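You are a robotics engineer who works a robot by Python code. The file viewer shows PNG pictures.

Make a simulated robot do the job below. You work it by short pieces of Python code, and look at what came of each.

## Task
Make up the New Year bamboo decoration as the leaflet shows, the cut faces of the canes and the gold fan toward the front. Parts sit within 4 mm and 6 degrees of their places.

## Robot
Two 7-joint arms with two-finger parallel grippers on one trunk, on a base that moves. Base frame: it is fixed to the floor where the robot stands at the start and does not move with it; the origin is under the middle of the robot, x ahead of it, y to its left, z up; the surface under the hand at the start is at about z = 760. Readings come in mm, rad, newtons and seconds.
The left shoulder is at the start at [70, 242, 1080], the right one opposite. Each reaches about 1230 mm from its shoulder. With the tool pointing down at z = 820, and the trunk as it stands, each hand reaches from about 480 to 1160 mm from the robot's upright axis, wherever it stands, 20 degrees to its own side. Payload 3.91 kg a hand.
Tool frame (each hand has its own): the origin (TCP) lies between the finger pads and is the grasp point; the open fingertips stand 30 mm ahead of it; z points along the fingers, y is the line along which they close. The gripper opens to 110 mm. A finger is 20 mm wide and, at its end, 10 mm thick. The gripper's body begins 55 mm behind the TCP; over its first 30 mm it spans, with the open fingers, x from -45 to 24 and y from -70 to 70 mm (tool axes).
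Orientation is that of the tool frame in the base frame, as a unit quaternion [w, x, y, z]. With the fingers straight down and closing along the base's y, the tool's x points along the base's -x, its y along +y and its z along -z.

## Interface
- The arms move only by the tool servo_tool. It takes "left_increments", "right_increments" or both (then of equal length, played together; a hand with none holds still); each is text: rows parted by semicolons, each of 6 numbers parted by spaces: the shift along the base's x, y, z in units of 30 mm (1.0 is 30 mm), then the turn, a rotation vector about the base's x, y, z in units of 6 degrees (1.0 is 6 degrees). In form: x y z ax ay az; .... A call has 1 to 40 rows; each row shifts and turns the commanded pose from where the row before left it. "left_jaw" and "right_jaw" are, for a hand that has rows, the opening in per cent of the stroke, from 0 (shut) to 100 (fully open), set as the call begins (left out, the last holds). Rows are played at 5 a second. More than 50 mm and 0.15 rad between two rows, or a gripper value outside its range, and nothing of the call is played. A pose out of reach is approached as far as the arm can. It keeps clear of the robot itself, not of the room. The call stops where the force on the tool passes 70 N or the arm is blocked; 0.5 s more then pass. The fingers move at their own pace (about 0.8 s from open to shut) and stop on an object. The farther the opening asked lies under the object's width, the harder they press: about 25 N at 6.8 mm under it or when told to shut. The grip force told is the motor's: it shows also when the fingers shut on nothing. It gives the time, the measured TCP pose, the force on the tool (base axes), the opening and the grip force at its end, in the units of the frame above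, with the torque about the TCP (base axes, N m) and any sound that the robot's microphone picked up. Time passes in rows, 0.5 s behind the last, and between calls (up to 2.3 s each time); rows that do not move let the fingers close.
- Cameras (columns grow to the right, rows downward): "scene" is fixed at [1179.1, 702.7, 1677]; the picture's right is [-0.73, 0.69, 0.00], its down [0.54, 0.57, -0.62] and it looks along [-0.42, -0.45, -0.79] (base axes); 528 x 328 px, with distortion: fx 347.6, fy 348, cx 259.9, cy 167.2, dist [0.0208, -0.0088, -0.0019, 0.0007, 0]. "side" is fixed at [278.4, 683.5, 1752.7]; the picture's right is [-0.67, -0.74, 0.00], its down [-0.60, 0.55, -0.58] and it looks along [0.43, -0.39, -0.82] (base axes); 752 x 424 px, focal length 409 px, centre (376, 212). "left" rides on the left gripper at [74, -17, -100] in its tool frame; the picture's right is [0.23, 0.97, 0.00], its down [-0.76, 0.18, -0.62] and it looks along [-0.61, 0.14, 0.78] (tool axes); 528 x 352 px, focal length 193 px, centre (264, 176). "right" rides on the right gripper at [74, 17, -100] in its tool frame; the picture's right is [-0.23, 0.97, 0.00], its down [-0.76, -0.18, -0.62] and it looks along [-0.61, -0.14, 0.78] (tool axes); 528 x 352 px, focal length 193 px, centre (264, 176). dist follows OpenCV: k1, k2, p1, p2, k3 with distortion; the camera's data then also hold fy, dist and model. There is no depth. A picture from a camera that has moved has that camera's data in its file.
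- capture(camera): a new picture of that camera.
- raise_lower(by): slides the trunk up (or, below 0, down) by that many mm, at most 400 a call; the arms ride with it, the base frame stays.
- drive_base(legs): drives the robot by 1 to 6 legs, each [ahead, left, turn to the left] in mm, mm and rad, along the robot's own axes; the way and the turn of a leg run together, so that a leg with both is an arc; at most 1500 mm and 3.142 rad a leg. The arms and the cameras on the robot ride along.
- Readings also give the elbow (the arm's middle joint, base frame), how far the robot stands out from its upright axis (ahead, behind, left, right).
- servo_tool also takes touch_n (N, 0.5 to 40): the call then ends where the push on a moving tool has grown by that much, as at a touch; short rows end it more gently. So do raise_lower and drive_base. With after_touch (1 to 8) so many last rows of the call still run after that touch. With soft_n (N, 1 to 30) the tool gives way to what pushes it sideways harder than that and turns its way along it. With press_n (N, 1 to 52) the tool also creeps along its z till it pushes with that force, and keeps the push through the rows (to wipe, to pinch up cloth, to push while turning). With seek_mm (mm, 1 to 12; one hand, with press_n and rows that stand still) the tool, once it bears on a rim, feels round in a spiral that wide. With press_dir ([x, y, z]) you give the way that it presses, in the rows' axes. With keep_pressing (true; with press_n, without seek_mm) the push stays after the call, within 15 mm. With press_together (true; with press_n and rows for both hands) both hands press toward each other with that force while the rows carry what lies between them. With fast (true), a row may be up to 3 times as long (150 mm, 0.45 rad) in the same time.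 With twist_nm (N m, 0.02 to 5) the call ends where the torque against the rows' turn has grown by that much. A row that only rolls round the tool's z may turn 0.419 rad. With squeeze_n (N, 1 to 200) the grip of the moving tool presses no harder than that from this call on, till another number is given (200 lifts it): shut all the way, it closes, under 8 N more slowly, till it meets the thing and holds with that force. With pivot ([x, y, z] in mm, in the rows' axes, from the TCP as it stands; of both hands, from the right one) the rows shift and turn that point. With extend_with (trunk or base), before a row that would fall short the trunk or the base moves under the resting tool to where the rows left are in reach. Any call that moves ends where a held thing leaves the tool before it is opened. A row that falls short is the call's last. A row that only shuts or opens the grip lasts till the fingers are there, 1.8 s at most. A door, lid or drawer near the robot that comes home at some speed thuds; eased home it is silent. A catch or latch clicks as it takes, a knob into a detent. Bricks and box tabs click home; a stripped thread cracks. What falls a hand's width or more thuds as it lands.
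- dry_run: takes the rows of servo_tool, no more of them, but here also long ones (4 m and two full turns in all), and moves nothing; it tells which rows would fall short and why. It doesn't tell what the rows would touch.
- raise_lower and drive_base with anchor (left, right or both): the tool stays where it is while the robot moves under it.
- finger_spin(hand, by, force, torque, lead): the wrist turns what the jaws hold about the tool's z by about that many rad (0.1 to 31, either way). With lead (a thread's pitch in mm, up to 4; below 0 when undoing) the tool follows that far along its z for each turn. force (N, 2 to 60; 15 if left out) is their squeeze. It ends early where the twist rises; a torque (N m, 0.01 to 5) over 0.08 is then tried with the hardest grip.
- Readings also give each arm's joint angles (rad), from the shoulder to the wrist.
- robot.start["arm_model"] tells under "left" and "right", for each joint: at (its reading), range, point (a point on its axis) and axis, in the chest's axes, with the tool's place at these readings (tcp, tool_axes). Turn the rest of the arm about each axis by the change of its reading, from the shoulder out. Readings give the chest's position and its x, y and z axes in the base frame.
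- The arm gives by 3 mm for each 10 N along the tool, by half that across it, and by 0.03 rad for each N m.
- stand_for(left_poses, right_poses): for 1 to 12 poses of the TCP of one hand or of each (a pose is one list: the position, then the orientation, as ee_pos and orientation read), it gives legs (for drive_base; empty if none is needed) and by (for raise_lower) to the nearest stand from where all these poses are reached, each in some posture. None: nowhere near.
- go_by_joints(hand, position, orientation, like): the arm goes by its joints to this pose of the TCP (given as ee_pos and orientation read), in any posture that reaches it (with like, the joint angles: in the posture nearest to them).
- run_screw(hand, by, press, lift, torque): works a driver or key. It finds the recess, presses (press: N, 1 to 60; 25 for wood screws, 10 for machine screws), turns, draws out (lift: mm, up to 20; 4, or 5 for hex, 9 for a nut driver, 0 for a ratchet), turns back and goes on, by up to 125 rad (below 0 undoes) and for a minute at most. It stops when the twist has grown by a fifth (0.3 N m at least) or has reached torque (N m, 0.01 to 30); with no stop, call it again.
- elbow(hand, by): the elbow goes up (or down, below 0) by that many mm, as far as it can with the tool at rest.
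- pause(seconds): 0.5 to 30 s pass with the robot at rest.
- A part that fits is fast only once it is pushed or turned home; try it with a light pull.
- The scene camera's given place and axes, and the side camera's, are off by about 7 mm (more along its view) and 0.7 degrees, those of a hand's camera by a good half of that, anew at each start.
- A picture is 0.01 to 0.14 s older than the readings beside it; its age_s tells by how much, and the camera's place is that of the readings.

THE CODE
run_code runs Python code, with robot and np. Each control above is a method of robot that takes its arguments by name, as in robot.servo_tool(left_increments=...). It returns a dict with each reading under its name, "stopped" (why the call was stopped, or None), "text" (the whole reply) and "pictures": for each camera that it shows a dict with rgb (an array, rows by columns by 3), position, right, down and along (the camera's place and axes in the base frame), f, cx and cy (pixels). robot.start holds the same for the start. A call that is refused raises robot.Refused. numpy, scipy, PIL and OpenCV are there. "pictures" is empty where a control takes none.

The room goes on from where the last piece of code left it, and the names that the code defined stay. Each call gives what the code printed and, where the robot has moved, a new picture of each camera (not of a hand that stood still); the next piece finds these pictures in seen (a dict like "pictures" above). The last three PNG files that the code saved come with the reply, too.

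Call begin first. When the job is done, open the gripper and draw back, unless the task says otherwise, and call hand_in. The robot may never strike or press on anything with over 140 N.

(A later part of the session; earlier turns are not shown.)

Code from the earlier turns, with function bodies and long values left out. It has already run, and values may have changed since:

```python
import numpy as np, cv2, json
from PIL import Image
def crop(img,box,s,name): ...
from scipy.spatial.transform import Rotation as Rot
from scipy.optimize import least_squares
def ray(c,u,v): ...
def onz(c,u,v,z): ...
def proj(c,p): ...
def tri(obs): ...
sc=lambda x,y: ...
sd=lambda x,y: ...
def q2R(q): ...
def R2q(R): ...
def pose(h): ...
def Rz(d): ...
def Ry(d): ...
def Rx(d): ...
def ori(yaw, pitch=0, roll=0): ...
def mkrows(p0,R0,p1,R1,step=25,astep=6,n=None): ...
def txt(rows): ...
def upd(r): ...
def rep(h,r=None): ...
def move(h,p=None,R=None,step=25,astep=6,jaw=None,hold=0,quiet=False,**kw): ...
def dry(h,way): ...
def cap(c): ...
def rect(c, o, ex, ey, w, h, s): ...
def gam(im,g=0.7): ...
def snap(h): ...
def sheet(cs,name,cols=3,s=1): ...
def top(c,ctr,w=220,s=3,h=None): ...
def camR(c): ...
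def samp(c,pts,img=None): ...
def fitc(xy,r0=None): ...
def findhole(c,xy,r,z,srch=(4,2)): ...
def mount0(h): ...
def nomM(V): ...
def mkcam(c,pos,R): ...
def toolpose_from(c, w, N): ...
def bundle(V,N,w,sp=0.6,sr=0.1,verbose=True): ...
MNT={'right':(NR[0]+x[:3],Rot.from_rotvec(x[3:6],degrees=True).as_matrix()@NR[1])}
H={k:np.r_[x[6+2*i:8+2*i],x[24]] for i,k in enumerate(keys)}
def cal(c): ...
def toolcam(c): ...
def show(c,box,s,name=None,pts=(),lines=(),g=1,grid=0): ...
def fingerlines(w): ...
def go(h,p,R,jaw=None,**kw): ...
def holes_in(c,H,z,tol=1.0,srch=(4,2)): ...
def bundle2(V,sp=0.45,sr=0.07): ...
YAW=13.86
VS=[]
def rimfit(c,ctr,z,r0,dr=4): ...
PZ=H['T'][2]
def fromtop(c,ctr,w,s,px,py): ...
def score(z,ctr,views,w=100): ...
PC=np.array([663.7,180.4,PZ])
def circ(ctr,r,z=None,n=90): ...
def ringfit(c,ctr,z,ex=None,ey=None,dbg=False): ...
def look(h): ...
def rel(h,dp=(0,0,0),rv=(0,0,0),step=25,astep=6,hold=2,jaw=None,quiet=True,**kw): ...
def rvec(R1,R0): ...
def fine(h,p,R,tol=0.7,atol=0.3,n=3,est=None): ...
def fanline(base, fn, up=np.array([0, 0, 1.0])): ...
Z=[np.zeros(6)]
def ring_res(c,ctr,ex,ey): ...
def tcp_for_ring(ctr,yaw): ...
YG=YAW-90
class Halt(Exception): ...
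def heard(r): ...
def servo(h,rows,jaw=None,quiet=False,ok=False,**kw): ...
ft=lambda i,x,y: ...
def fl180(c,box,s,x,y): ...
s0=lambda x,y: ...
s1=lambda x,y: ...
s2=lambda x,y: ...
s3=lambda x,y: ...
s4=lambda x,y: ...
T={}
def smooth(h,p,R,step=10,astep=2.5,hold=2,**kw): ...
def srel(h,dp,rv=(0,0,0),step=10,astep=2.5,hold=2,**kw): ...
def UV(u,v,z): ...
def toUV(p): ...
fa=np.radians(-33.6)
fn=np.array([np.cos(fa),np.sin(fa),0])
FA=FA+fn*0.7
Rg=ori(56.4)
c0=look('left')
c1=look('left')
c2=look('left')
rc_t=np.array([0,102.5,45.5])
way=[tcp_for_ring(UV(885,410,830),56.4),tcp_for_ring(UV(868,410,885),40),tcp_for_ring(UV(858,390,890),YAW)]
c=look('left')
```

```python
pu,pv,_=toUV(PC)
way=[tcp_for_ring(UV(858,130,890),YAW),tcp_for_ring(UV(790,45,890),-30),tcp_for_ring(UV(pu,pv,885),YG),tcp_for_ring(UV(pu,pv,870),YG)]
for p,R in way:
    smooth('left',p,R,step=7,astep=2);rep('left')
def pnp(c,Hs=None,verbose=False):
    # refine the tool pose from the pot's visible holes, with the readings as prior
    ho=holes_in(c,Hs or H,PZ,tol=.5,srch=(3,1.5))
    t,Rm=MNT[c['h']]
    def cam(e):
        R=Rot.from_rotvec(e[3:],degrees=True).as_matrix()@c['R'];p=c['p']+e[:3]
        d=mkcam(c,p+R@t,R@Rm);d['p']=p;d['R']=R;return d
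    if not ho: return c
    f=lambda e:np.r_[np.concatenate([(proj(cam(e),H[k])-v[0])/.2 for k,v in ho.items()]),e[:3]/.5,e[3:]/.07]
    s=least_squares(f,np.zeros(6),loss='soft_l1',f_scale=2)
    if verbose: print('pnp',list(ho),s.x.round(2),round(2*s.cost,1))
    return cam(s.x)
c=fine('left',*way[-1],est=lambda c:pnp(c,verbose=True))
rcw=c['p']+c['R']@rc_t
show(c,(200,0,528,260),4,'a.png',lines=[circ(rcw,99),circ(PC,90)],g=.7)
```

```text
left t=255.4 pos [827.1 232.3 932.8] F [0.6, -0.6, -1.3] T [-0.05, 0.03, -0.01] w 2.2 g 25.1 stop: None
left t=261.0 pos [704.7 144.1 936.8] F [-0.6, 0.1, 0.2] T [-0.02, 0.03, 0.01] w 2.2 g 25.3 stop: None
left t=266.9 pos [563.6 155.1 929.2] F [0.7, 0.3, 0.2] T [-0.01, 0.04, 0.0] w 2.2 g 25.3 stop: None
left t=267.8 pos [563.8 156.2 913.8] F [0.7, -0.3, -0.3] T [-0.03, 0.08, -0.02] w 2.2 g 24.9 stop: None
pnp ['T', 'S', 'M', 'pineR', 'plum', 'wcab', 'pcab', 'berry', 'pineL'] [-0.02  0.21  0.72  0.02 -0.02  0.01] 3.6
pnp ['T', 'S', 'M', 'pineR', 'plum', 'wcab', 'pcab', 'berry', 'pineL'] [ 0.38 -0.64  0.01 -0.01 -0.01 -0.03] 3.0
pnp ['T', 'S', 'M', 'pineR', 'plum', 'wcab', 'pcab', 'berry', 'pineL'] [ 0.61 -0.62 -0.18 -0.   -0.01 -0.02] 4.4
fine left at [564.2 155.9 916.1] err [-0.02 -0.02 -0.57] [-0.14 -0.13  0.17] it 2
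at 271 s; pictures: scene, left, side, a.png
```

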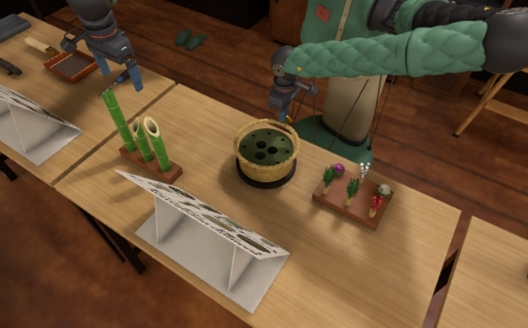

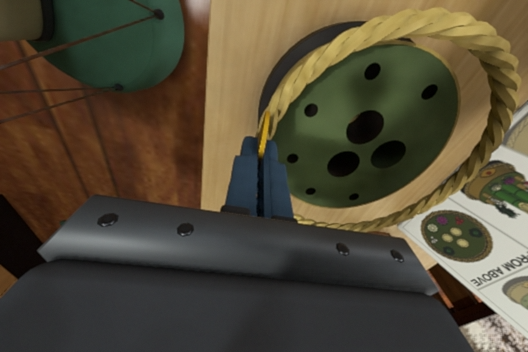

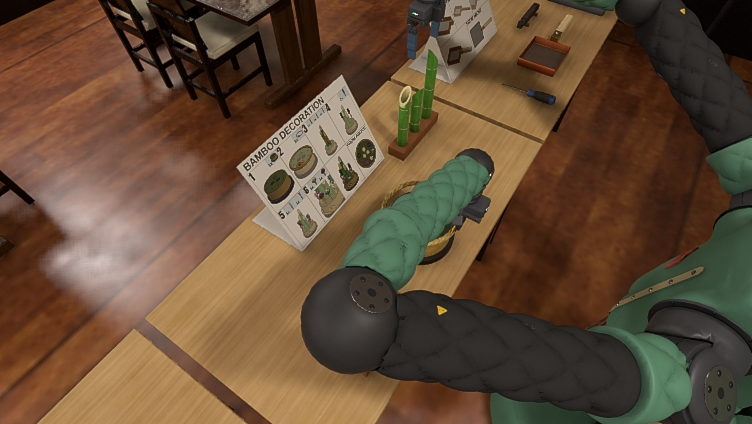

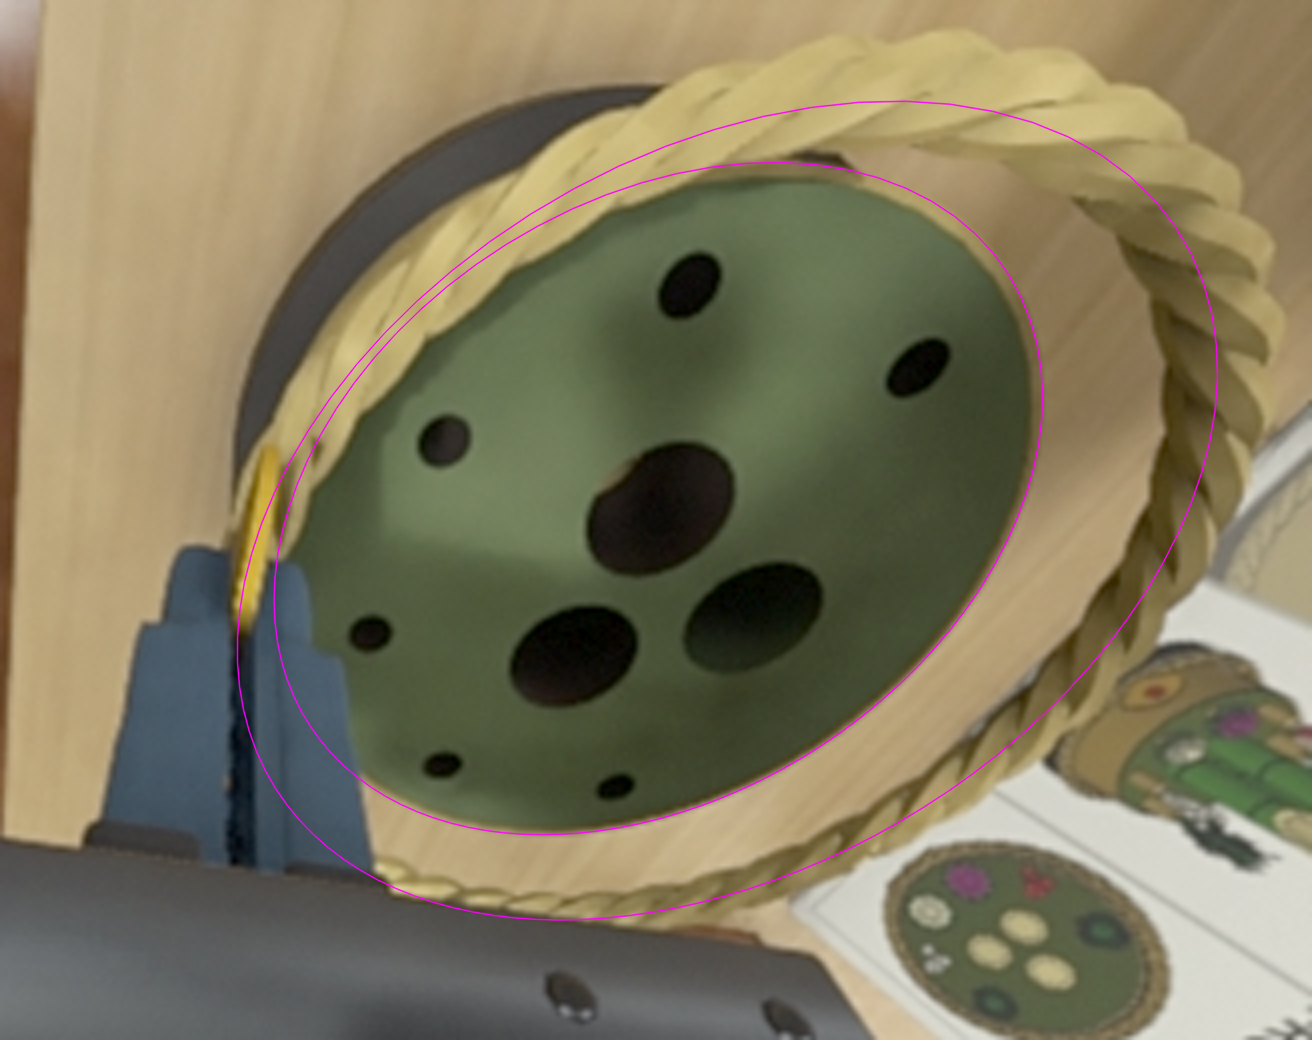

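```python
rc_t=np.array([1.2,102.3,46.0])
p,R=tcp_for_ring(UV(pu-0.5,pv,853),YG)
smooth('left',p,R,step=4)
c=fine('left',p,R,est=pnp,tol=.6)
ims=[show(c,(220,0,528,260),3,g=.7)]
ref=c
rel('left',(0,0,-9),step=1.5,touch_n=3);rep('left')
c=pnp(look('left'));print(c['p'],c['p']+c['R']@rc_t)
ims.append(show(c,(220,0,528,260),3,g=.7))
Image.fromarray(np.hstack(ims)).save('a.png')
s_=cap('scene');show(s_,(220,100,320,200),8,'b.png')
```

```text
fine left at [564.8 154.7 898.7] err [-0.61 -0.05  0.3 ] [ 0.17  0.05 -0.29] it 3
left t=278.7 pos [563.9 156.6 889.3] F [-0.3, 0.2, 0.1] T [0.0, 0.06, 0.0] w 2.2 g 24.9 stop: None
[564.2   154.78  889.943] [663.138 180.661 843.854]
at 279 s; pictures: scene, left, side, a.png, b.png
```

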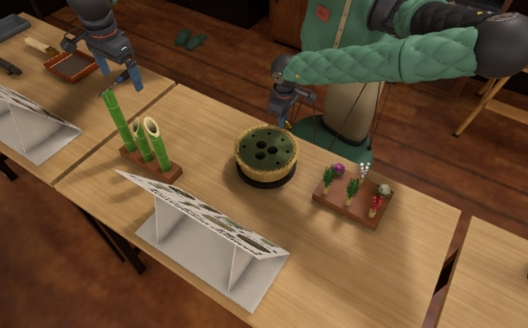

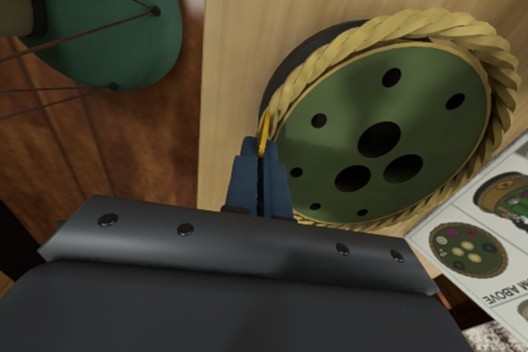

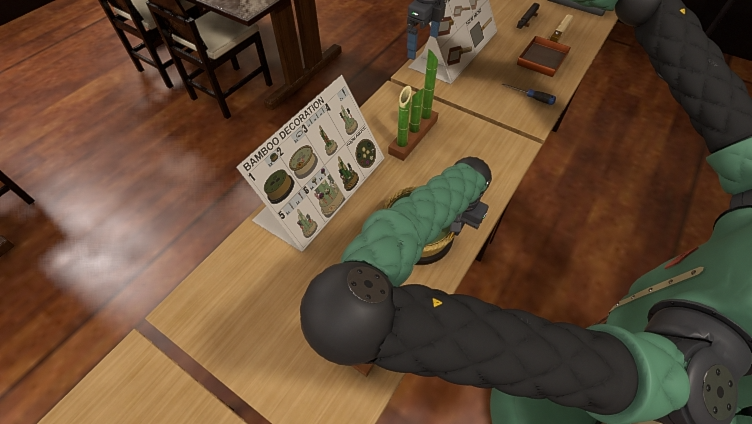

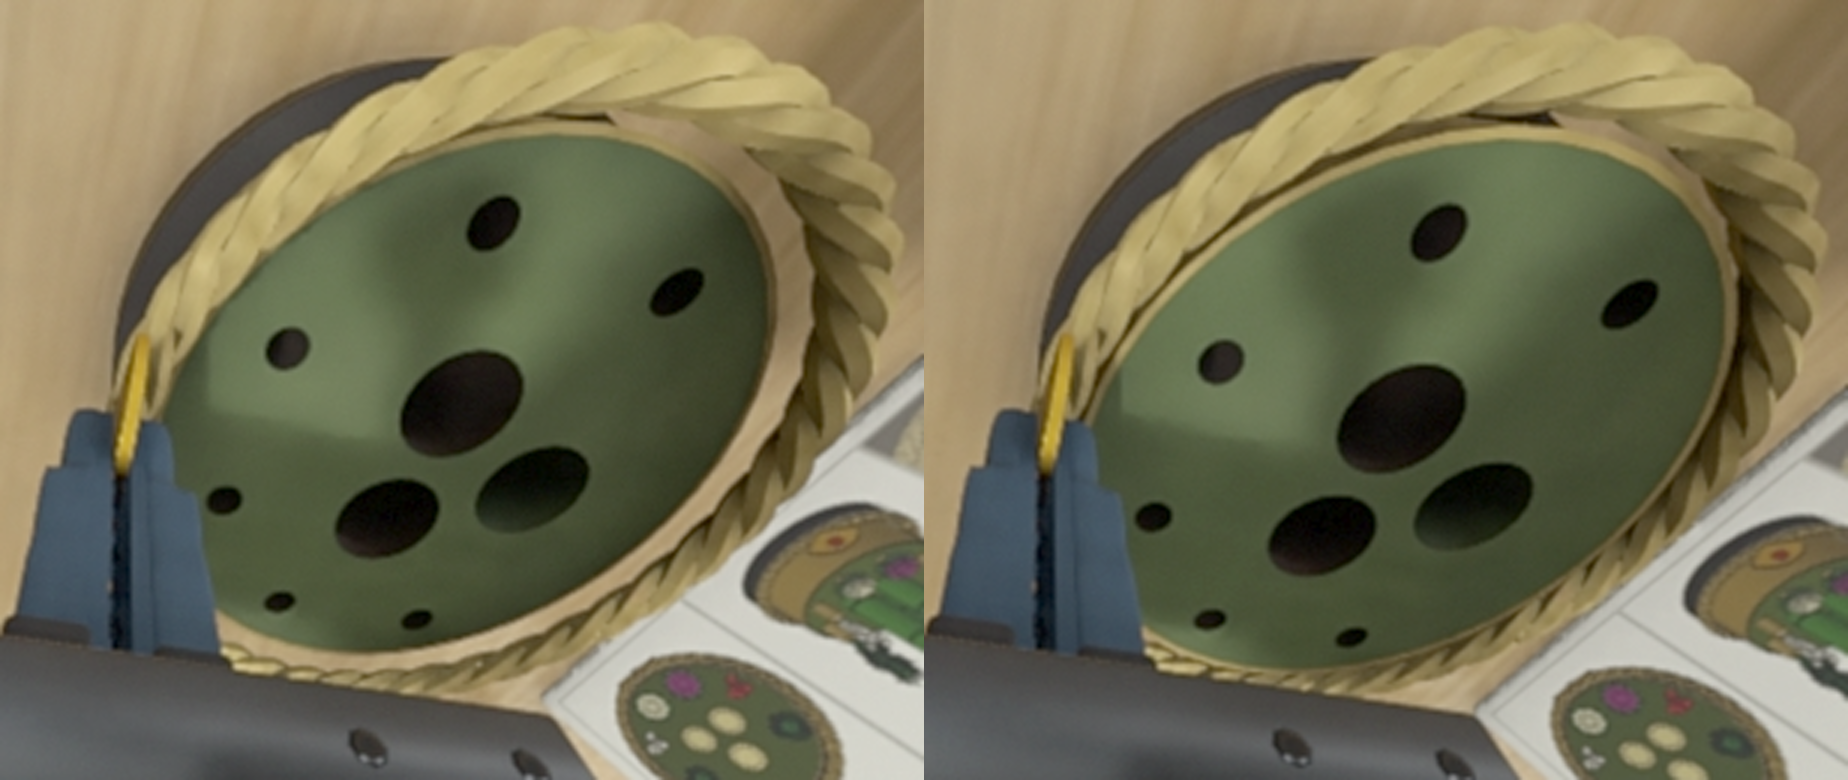

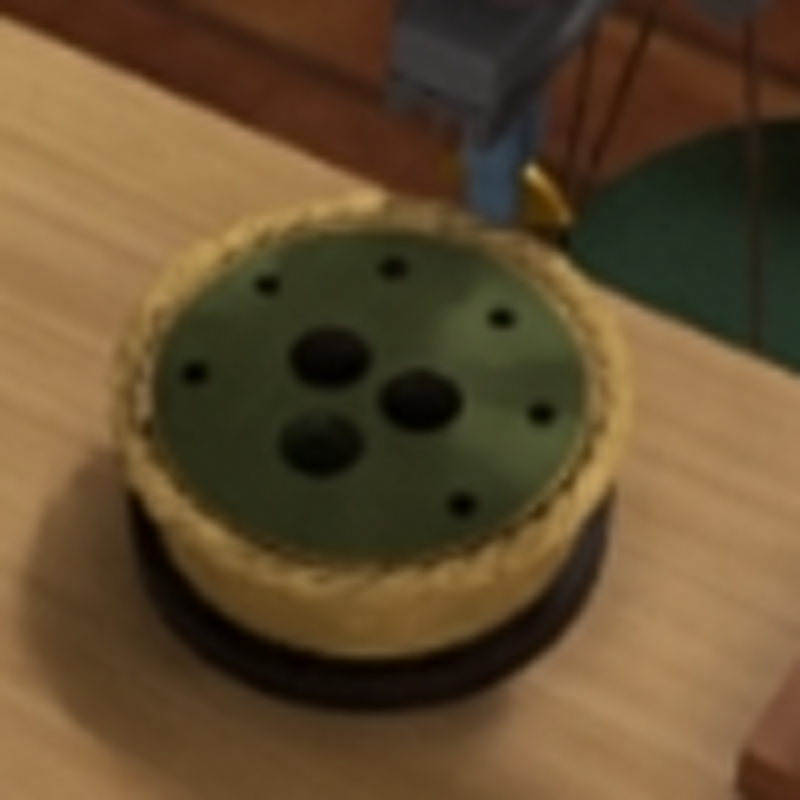

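```python
ims=[]
for dz in (-12,-15,-14):
    r=rel('left',(0,0,dz),step=2,touch_n=3);rep('left')
    c=pnp(look('left'));print(c['p'],toUV(c['p']+c['R']@rc_t)-[pu,pv,0],rvec(c['R'],ori(YG)))
    ims.append(show(c,(220,0,528,260),2,g=.7))
    if r['stopped']: break
Image.fromarray(np.hstack(ims)).save('a.png')
s_=cap('scene');show(s_,(220,100,320,200),8,'b.png')
```

```text
left t=281.0 pos [564.5 156.5 877. ] F [0.9, -0.5, -1.0] T [0.0, 0.07, 0.02] w 2.2 g 25.3 stop: None
[564.567 155.182 877.515] [ -0.045   0.655 831.393] [-0.293 -0.005  0.236]
left t=283.7 pos [563.8 155.9 862.8] F [-0.5, 0.2, -0.8] T [-0.03, 0.04, -0.01] w 2.2 g 24.8 stop: None
[564.302 154.769 862.952] [ -0.42    0.456 816.793] [-0.195  0.041  0.266]
left t=286.2 pos [564.9 155.7 848.4] F [0.6, 1.1, 0.1] T [-0.04, 0.03, 0.02] w 2.2 g 25.0 stop: None
[564.332 154.92  849.004] [ -0.345   0.562 802.865] [-0.199  0.029  0.25 ]
at 287 s; pictures: scene, left, side, a.png, b.png
```

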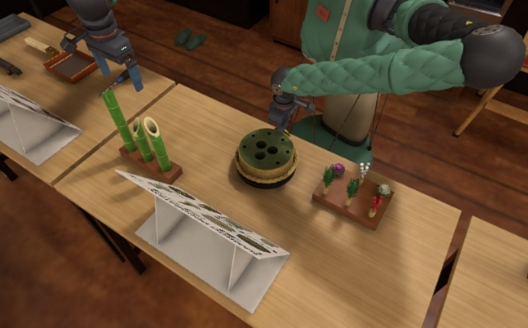

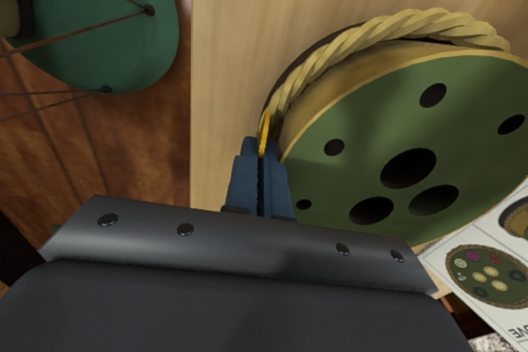

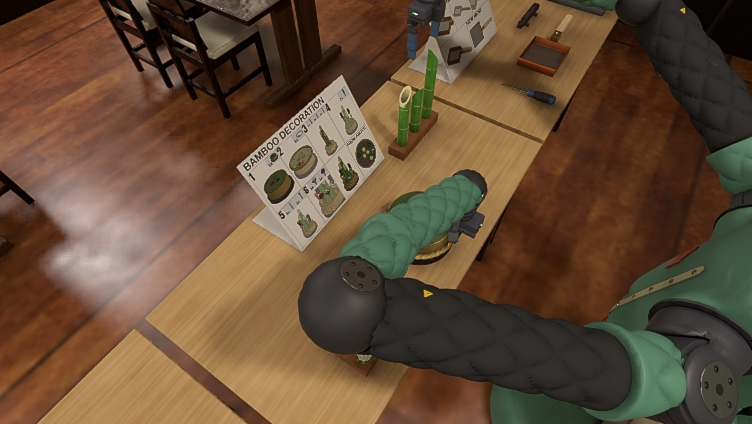

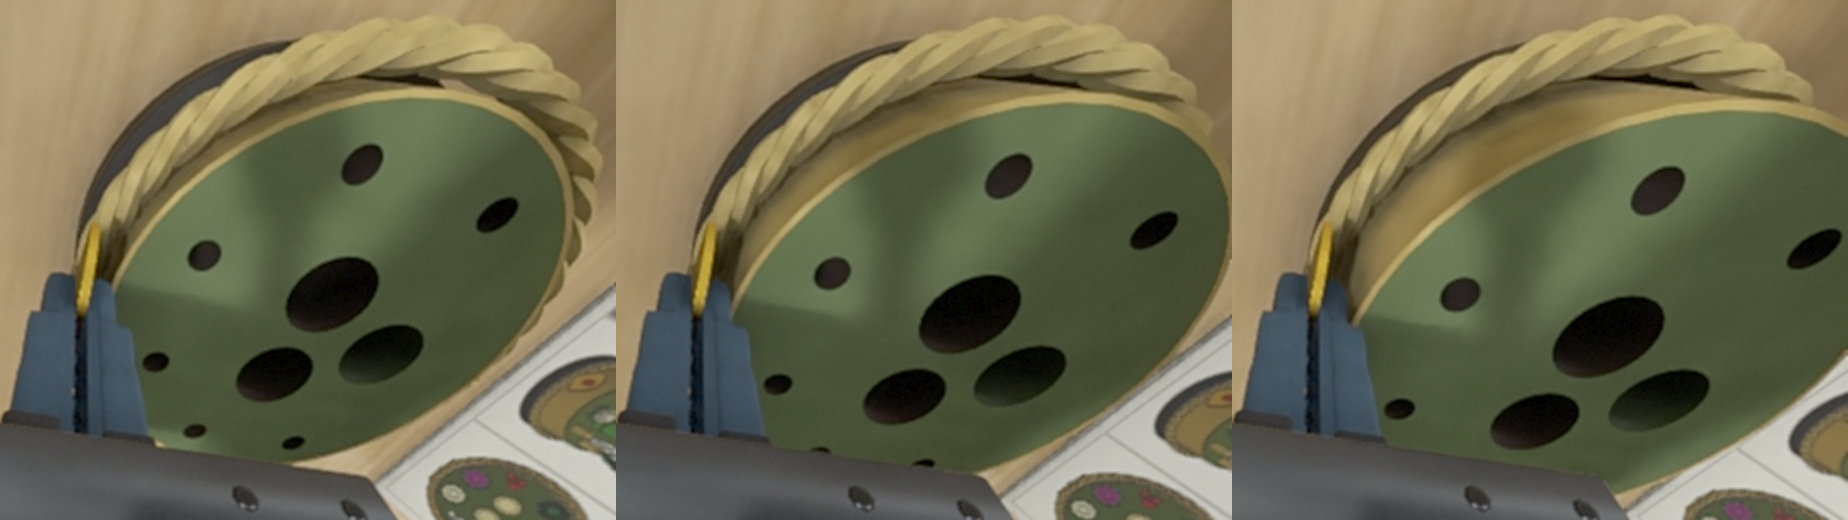

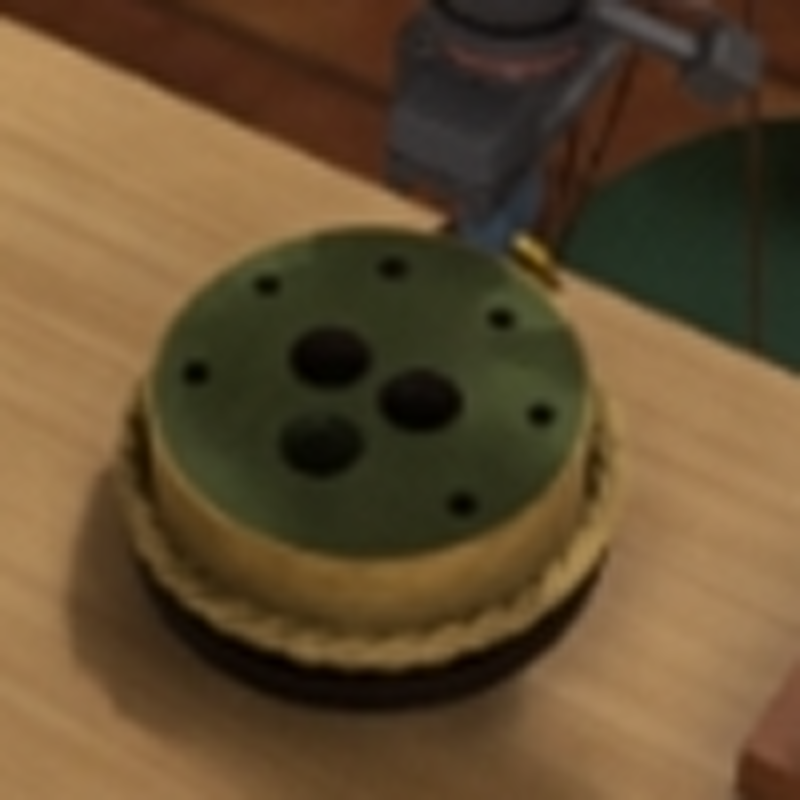

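```python
rel('left',Rz(YAW)@np.array([-0.8,-0.4,-2]),step=1,touch_n=3);rep('left')
servo('left',Z*4,jaw=5.2)
a=look('left')
r=rel('left',(0,0,40),step=4,touch_n=5);rep('left')
rel('left',(0,0,40),step=15,jaw=100)
b=pnp(look('left'),verbose=True)
Image.fromarray(np.hstack([show(a,(200,0,528,260),2,g=.7),show(b,(200,0,528,260),2,g=.7)])).save('a.png')
s_=cap('scene');show(s_,(220,100,320,200),8,'b.png')
```

```text
left t=287.9 pos [565.1 154.2 845.7] F [-0.7, -0.8, -1.4] T [-0.02, 0.03, 0.04] w 2.2 g 24.5 stop: None
left t=289.5 pos [564.1 155.9 845.1] F [-0.1, -0.5, 0.6] T [0.03, -0.04, -0.03] w 6.7 g 0.0 stop: None
left t=291.4 pos [566.2 155.9 854.2] F [2.8, 0.9, -0.2] T [0.02, -0.03, 0.01] w 7.1 g 2.0 stop: stopped in row 4 (left hand): the force on the tool changed by as much as was asked; the commanded pose now lies on the row's line, as far along as the tool got
STOP stopped in row 4 (left hand): the force on the tool changed by as much as was asked; the commanded pose now lies on the row's line, as far along as the tool got
left t=291.4 pos [566.2 155.9 854.2] F [2.8, 0.9, -0.2] T [0.02, -0.03, 0.01] w 7.1 g 2.0 stop: stopped in row 4 (left hand): the force on the tool changed by as much as was asked; the commanded pose now lies on the row's line, as far along as the tool got
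at 293 s; pictures: scene, left, side, a.png, b.png
```

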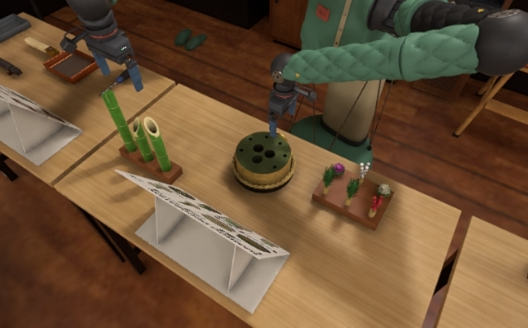

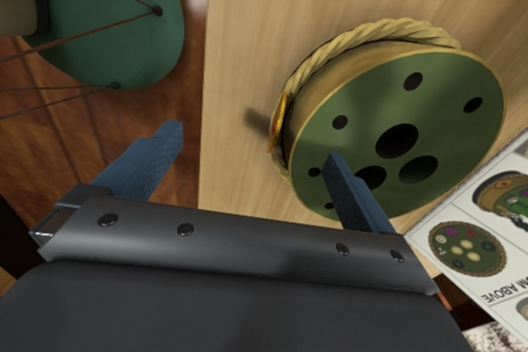

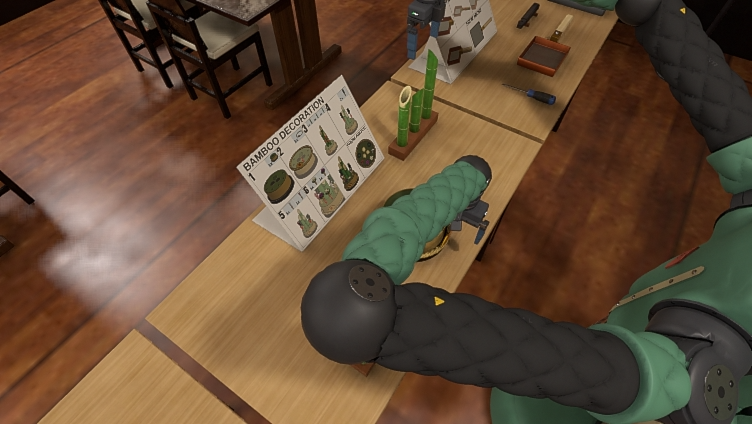

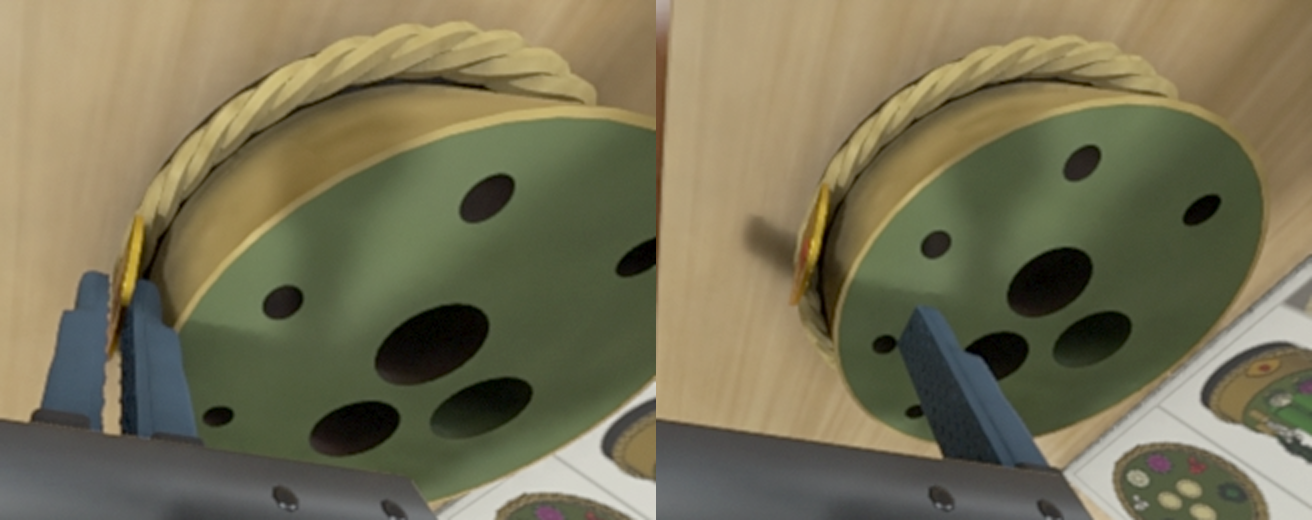

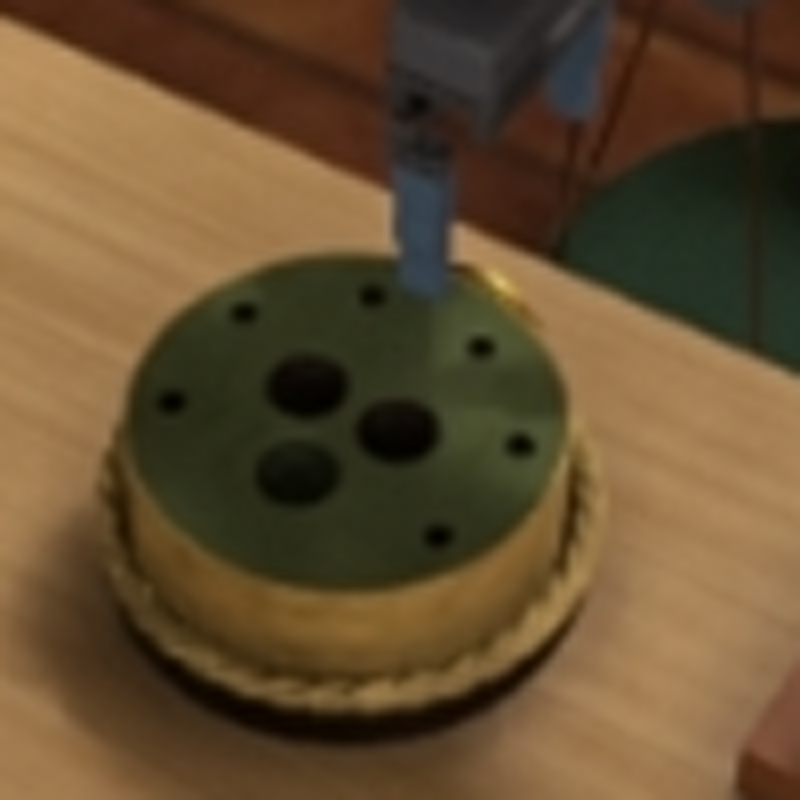

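```python
H00={k:v.copy() for k,v in H.items()};PC00=PC.copy();YAW00=YAW
HL={k:Rz(-YAW00)@(v-PC00) for k,v in H00.items()}
print({k:v.round(2) for k,v in HL.items()})
def setpot(x,y,yaw):
    global PC,YAW,H
    PC=np.array([x,y,PZ]);YAW=yaw
    for k in H: H[k]=PC+Rz(yaw)@HL[k]
def potfit(views,verbose=True,srch=(4,2)):
    out=[]
    for c in views:
        ho=holes_in(c,H,PZ,tol=.6,srch=srch)
        if len(ho)<2: out.append([np.nan]*3);continue
        f=lambda q:np.concatenate([(np.r_[q[:2],0]+Rz(q[2])@HL[k])[:2]-v[1][:2] for k,v in ho.items()])
        s=least_squares(f,[PC[0],PC[1],YAW],loss='soft_l1',f_scale=.3);out.append(s.x)
        if verbose: print(len(ho),s.x.round(2),np.abs(s.fun).max().round(2))
    return np.nanmean(np.array(out),0)
rel('left',(0,0,40),step=15)
VP=[go('left',np.array(p,float),R) for p,R in [([680,185,950],ori(-76)),([680,185,980],ori(14)),([680,185,950],ori(80))]]
sheet([gam(top(c,PC,280,2),.8) for c in VP],'a.png',cols=3)
setpot(PC[0]+13.6,PC[1]+3.4,YAW)
print(potfit(VP))
```

```text
{'T': array([36.17, -0.12,  0.  ]), 'S': array([ -3.94, -21.63,   0.  ]), 'M': array([-3.93, 21.44,  0.  ]), 'pineR': array([ 32.14, -63.17,   0.  ]), 'plum': array([-23.96, -66.17,   0.  ]), 'wcab': array([-60.06, -26.13,   0.  ]), 'pcab': array([-60.09,  26.  ,   0.  ]), 'berry': array([-24.  ,  66.06,   0.  ]), 'pineL': array([32.14, 63.02,  0.  ])}
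left [680.1 184.  950.5] err [ 0.1 -1.   0.5] F [-0.4, 0.3, 0.7] None [-0.94  2.4   0.92  2.05  1.9  -1.21 -0.23]
left [679.8 186.7 978.1] err [-0.2  1.7 -1.9] F [0.9, 0.1, 0.5] None [-0.81  2.46  0.81  2.04  2.01 -1.16  1.28]
left [680.3 183.2 949.7] err [ 0.3 -1.8 -0.3] F [0.0, -1.2, -0.9] None [-0.82  2.48  0.76  2.05  1.99 -1.09  2.44]
9 [681.01 184.34  13.53] 0.18
9 [680.6  185.45  13.52] 0.09
8 [680.2  185.05  13.45] 0.1
[680.605 184.946  13.5  ]
at 305 s; pictures: scene, left, side, a.png
```

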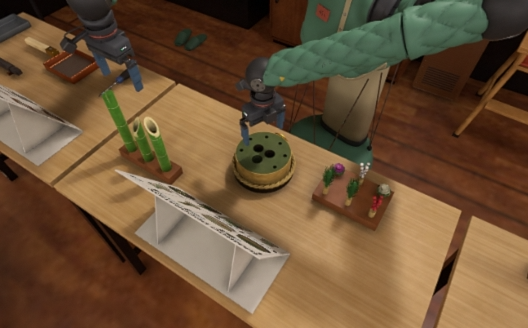

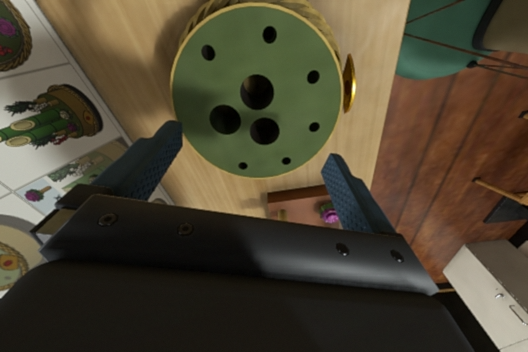

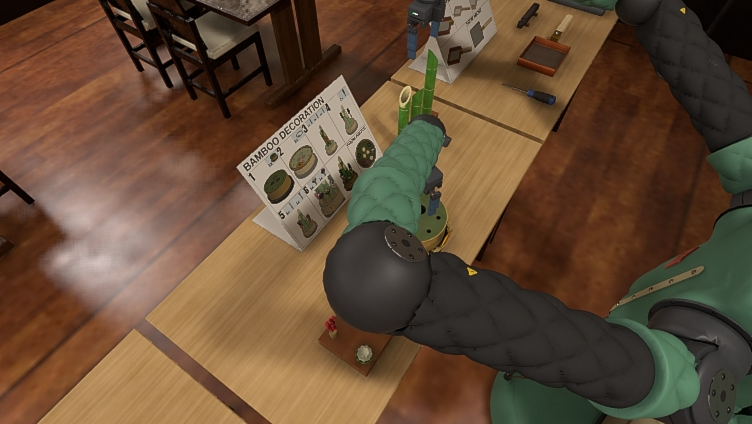

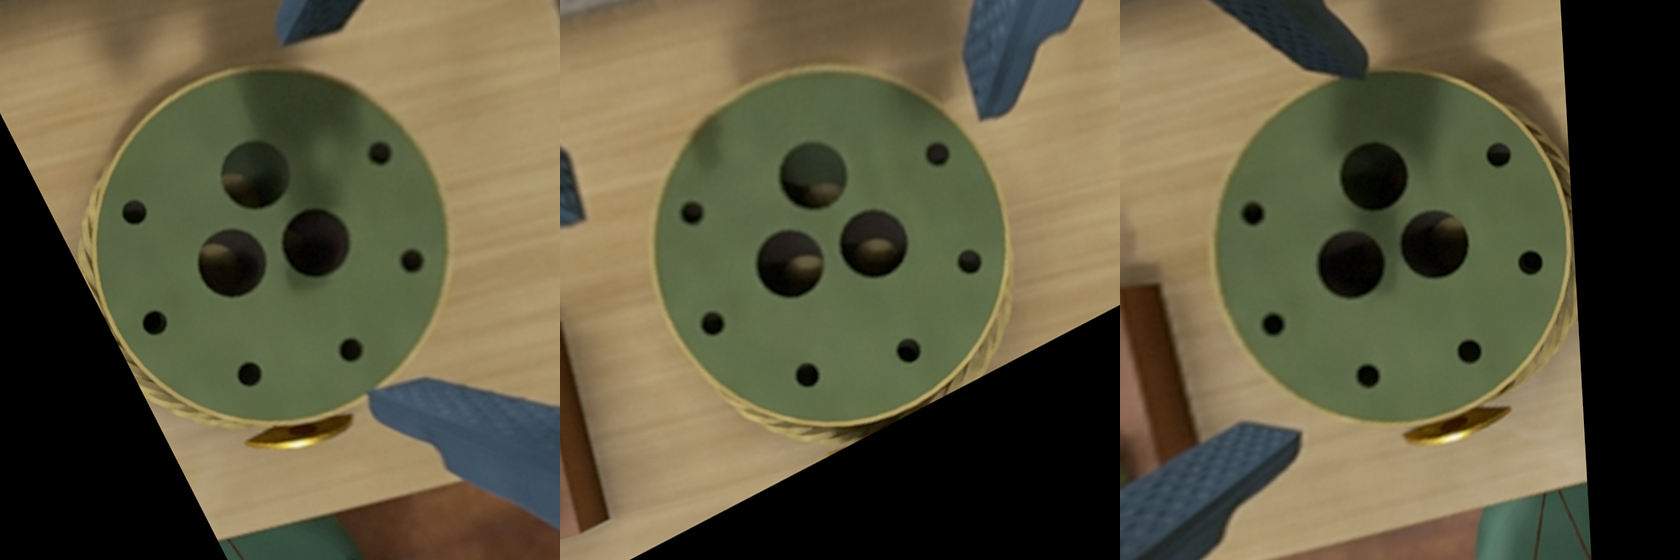

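```python
q=potfit(VP,False);setpot(*q)
dvec=PC00-PC;dn=dvec/np.linalg.norm(dvec);ya=np.degrees(np.arctan2(-dn[1],-dn[0]));print(dvec,ya)
Rp=ori(ya)
p0=PC-dn*(97.75+8)
move('left',[p0[0],p0[1],930],Rp,jaw=36.4,hold=2,quiet=True)
c=fine('left',[p0[0],p0[1],900],Rp,n=1)
r=rel('left',(0,0,-66),step=8);rep('left')
c=fine('left',[p0[0],p0[1],834],Rp,n=2)
print(potfit([c]))
r=rel('left',dn*20,step=1.5);rep('left')
c=look('left')
setpot(*(PC+dn*11)[:2],YAW)
q=potfit([c]);print(q,PC00,c['p'])
```

```text
[-16.905  -4.546   0.   ] 15.0514120707338
fine left at [783.3 213.  898.7] err [-0.57 -0.56  1.34] [ 0.1   0.12 -0.15] it 1
left t=311.9 pos [781.5 212.9 834.3] F [-0.4, 0.4, -0.5] T [-0.03, 0.0, 0.02] w 39.9 g 0.1 stop: None
fine left at [782.6 213.3 833.5] err [ 0.13 -0.93  0.48] [-0.1   0.1   0.19] it 2
code37:17: RuntimeWarning: Mean of empty slice
  return np.nanmean(np.array(out),0)
[nan nan nan]
left t=318.1 pos [767.2 207.2 835.3] F [11.5, 3.3, 1.5] T [-0.06, 0.06, -0.02] w 40.1 g 0.6 stop: None
[nan nan nan] [663.7  180.4  843.84] [766.311 207.792 835.219]
at 319 s; pictures: scene, left, side
```

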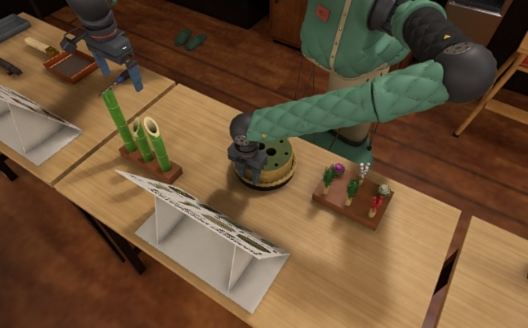

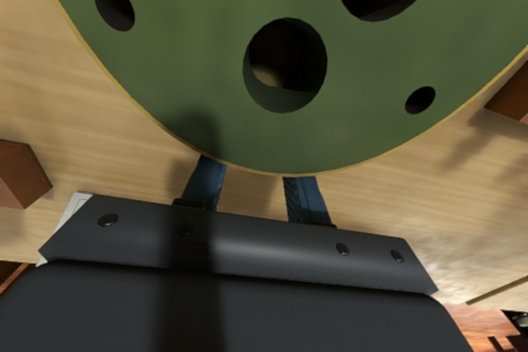

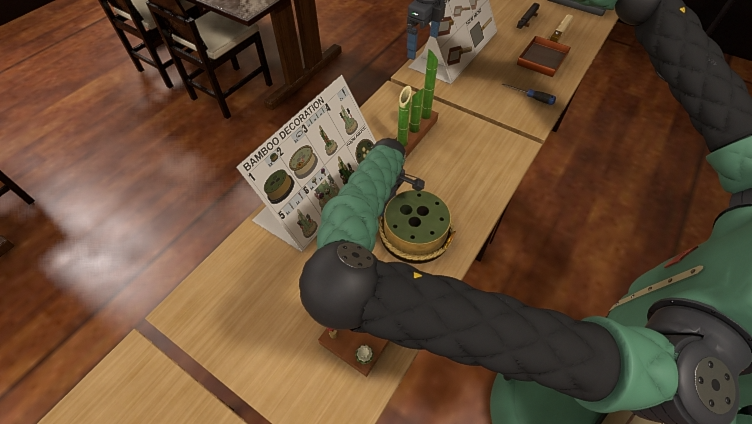

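```python
def trackT(c,guess):
    f=findhole(c,guess[:2],17,PZ,(5,3,1.5));return f
f=trackT(c,H['T']);print(f,H00['T'])
rem=(H00['T'][:2]-f[0][:2])@dn[:2];print(rem)
r=rel('left',dn*(rem-1.0),step=1.2);rep('left')
c=look('left');f=trackT(c,H00['T']);print(f,H00['T']);rem=(H00['T'][:2]-f[0][:2])@dn[:2];print(rem)
if rem>0.6:
    r=rel('left',dn*rem,step=1.0);rep('left')
rel('left',-dn*12,step=4);rep('left')
rel('left',(0,0,90),step=15)
setpot(PC00[0],PC00[1],YAW00)
VP=[go('left',np.array(p,float),R,jaw=100) for p,R in [([670,182,950],ori(14)),([665,182,950],ori(-76))]]
q=potfit(VP);print(q,PC00,YAW00);setpot(*q)
```

```text
None [698.847 188.952 843.84 ]
Traceback (most recent call last):
  File "code39", line 5, in <module>
    rem=(H00['T'][:2]-f[0][:2])@dn[:2];print(rem)
                      ~^^^
TypeError: 'NoneType' object is not subscriptable
at 319 s; pictures: none, as the robot has not moved
```

```python
im=gam(top(c,H00['T'],160,5),.8)
cv2.circle(im,(400,400),85,(255,0,255),1)
Image.fromarray(im).save('a.png')
print(findhole(c,H['T'][:2],17,PZ,(3,1.5)),H['T'])
```

```text
None [705.182 190.421 843.84 ]
at 319 s; pictures: a.png
```

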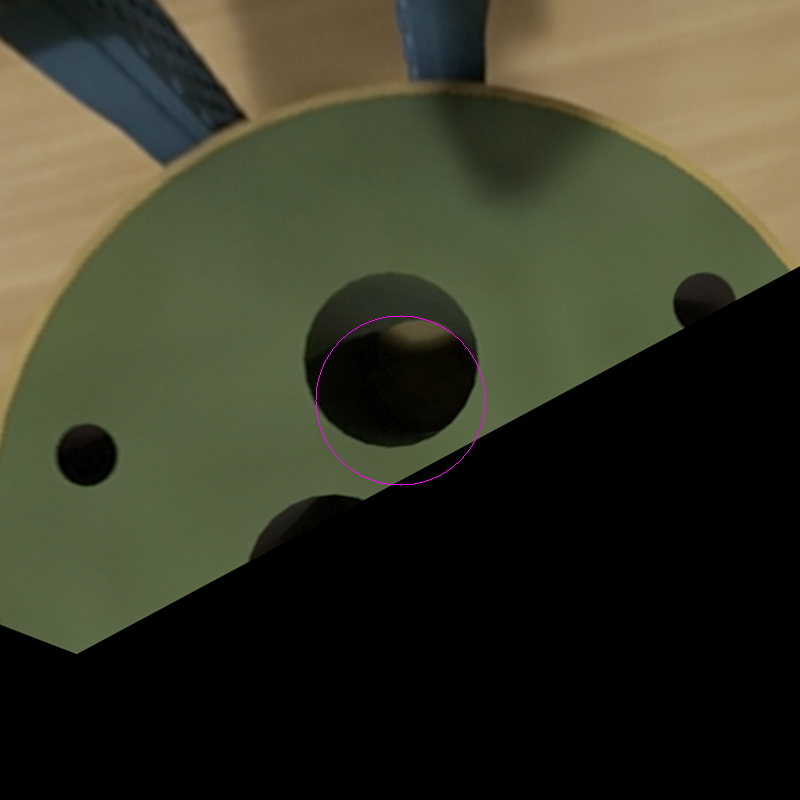

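```python
r=rel('left',dn*8.0,step=1.2);rep('left')
rel('left',-dn*14,step=4);rep('left')
rel('left',(0,0,90),step=15)
setpot(PC00[0],PC00[1],YAW00)
VP=[go('left',np.array(p,float),R,jaw=100) for p,R in [([670,182,950],ori(14)),([665,182,950],ori(-76))]]
q=potfit(VP);print(q,PC00,YAW00);setpot(*q)
```

```text
left t=320.5 pos [758.3 205.3 835. ] F [10.9, 3.9, 1.7] T [0.01, 0.09, -0.02] w 40.1 g 0.1 stop: None
left t=321.8 pos [769.5 206.9 834.5] F [0.1, -0.2, 0.2] T [-0.02, 0.01, -0.01] w 40.0 g 0.0 stop: None
left [670.1 182.9 950.4] err [0.1 0.9 0.4] F [0.2, 0.1, -0.3] None [-0.92  2.4   0.91  2.07  1.9  -1.2   1.35]
left [666.2 179.8 950.7] err [ 1.2 -2.2  0.7] F [-0.2, -1.2, 0.8] None [-0.98  2.37  0.99  2.08  1.87 -1.26 -0.19]
9 [662.89 179.92  13.87] 0.21
9 [663.63 180.01  13.81] 0.17
[663.258 179.968  13.84 ] [663.7  180.4  843.84] 13.86
at 330 s; pictures: scene, left, side
```

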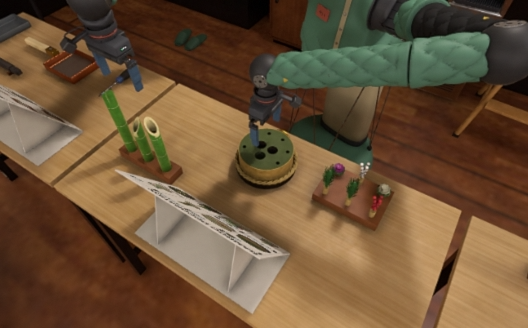

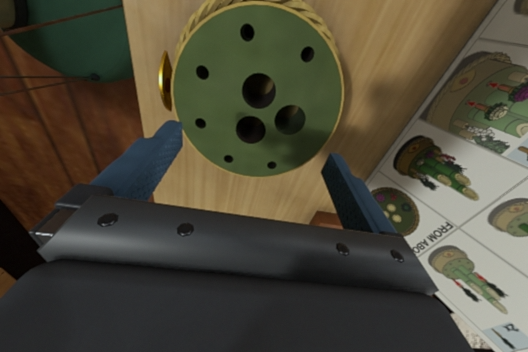

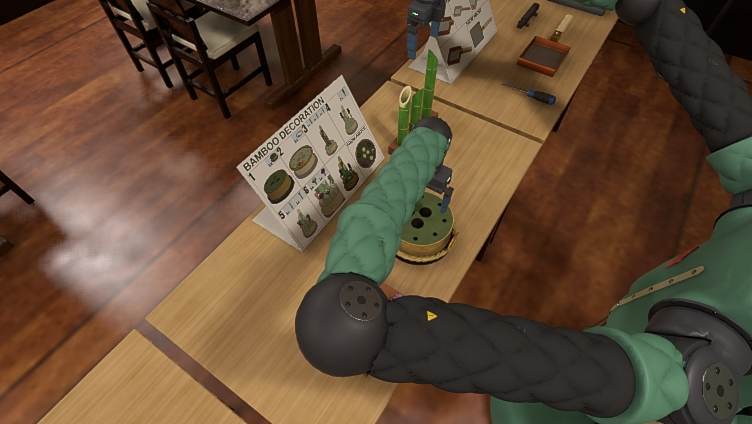

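```python
VP2=[]
for y in (-166,-76,14,100):
    p=PC+Rz(y)@np.array([-62,0,0]);p[2]=940
    if y==-166: move('left',[700,190,960],ori(-140),hold=1,quiet=True)
    VP2.append(go('left',p,ori(y,-8)))
q=potfit(VP+VP2);print(q);setpot(*q)
VP2=[pnp(c) for c in VP2]
def polar(c,z):
    return np.nan_to_num(ringfit(c,PC,z,Rz(YAW)@np.array([1.,0,0]),Rz(YAW)@np.array([0,1.,0]))[2]).astype(np.uint8).transpose(1,0,2)
im=cv2.resize(gam(np.vstack([polar(c,786.5) for c in VP2]),.7),(1440,4*340))
for i in range(4):
    for r_ in (92,99,106): cv2.line(im,(0,int(i*340+(r_-82)*10)),(1440,int(i*340+(r_-82)*10)),(255,0,255),1)
Image.fromarray(im).save('a.png')
fn=-(Rz(YAW)@np.array([1.,0,0]));FB=PC+fn*103;FB[2]=791.5
L=[fanline(FB+fn*1.5,fn),fanline(FB-fn*1.5,fn)]
ims=[]
for c in (VP2[1],VP2[2],VP2[3],VP[1]):
    u,v=proj(c,FB+[0,0,20]).astype(int);v=max(v,50)
    ims.append(show(c,(u-50,v-50,u+50,v+50),7,lines=L,g=.7))
sheet(ims,'b.png',cols=2)
```

```text
left [723.6 196.  940.1] err [0.2 1.  0.1] F [0.6, 0.1, -0.1] None [-1.    2.39  0.98  2.01  1.72 -1.22 -1.76]
left [646.  239.5 941.7] err [-2.3 -0.6  1.7] F [-0.3, 0.3, -0.1] None [-0.86  2.35  0.83  2.12  1.85 -1.29 -0.23]
left [604.1 165.5 938.4] err [ 1.   0.5 -1.6] F [0.8, 0.0, -0.2] None [-0.83  2.45  0.79  2.16  2.09 -1.11  1.34]
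left [674.3 117.5 942.7] err [ 0.3 -1.4  2.7] F [-0.8, -0.3, 0.4] None [-0.83  2.55  0.77  2.06  2.05 -0.91  2.83]
9 [662.89 179.92  13.87] 0.21
9 [663.62 180.01  13.81] 0.18
7 [663.7  181.08  13.84] 0.16
7 [663.6  179.87  13.92] 0.21
9 [663.45 180.58  13.72] 0.17
6 [662.95 180.54  13.91] 0.3
[663.366 180.334  13.846]
at 348 s; pictures: scene, left, side, a.png, b.png
```

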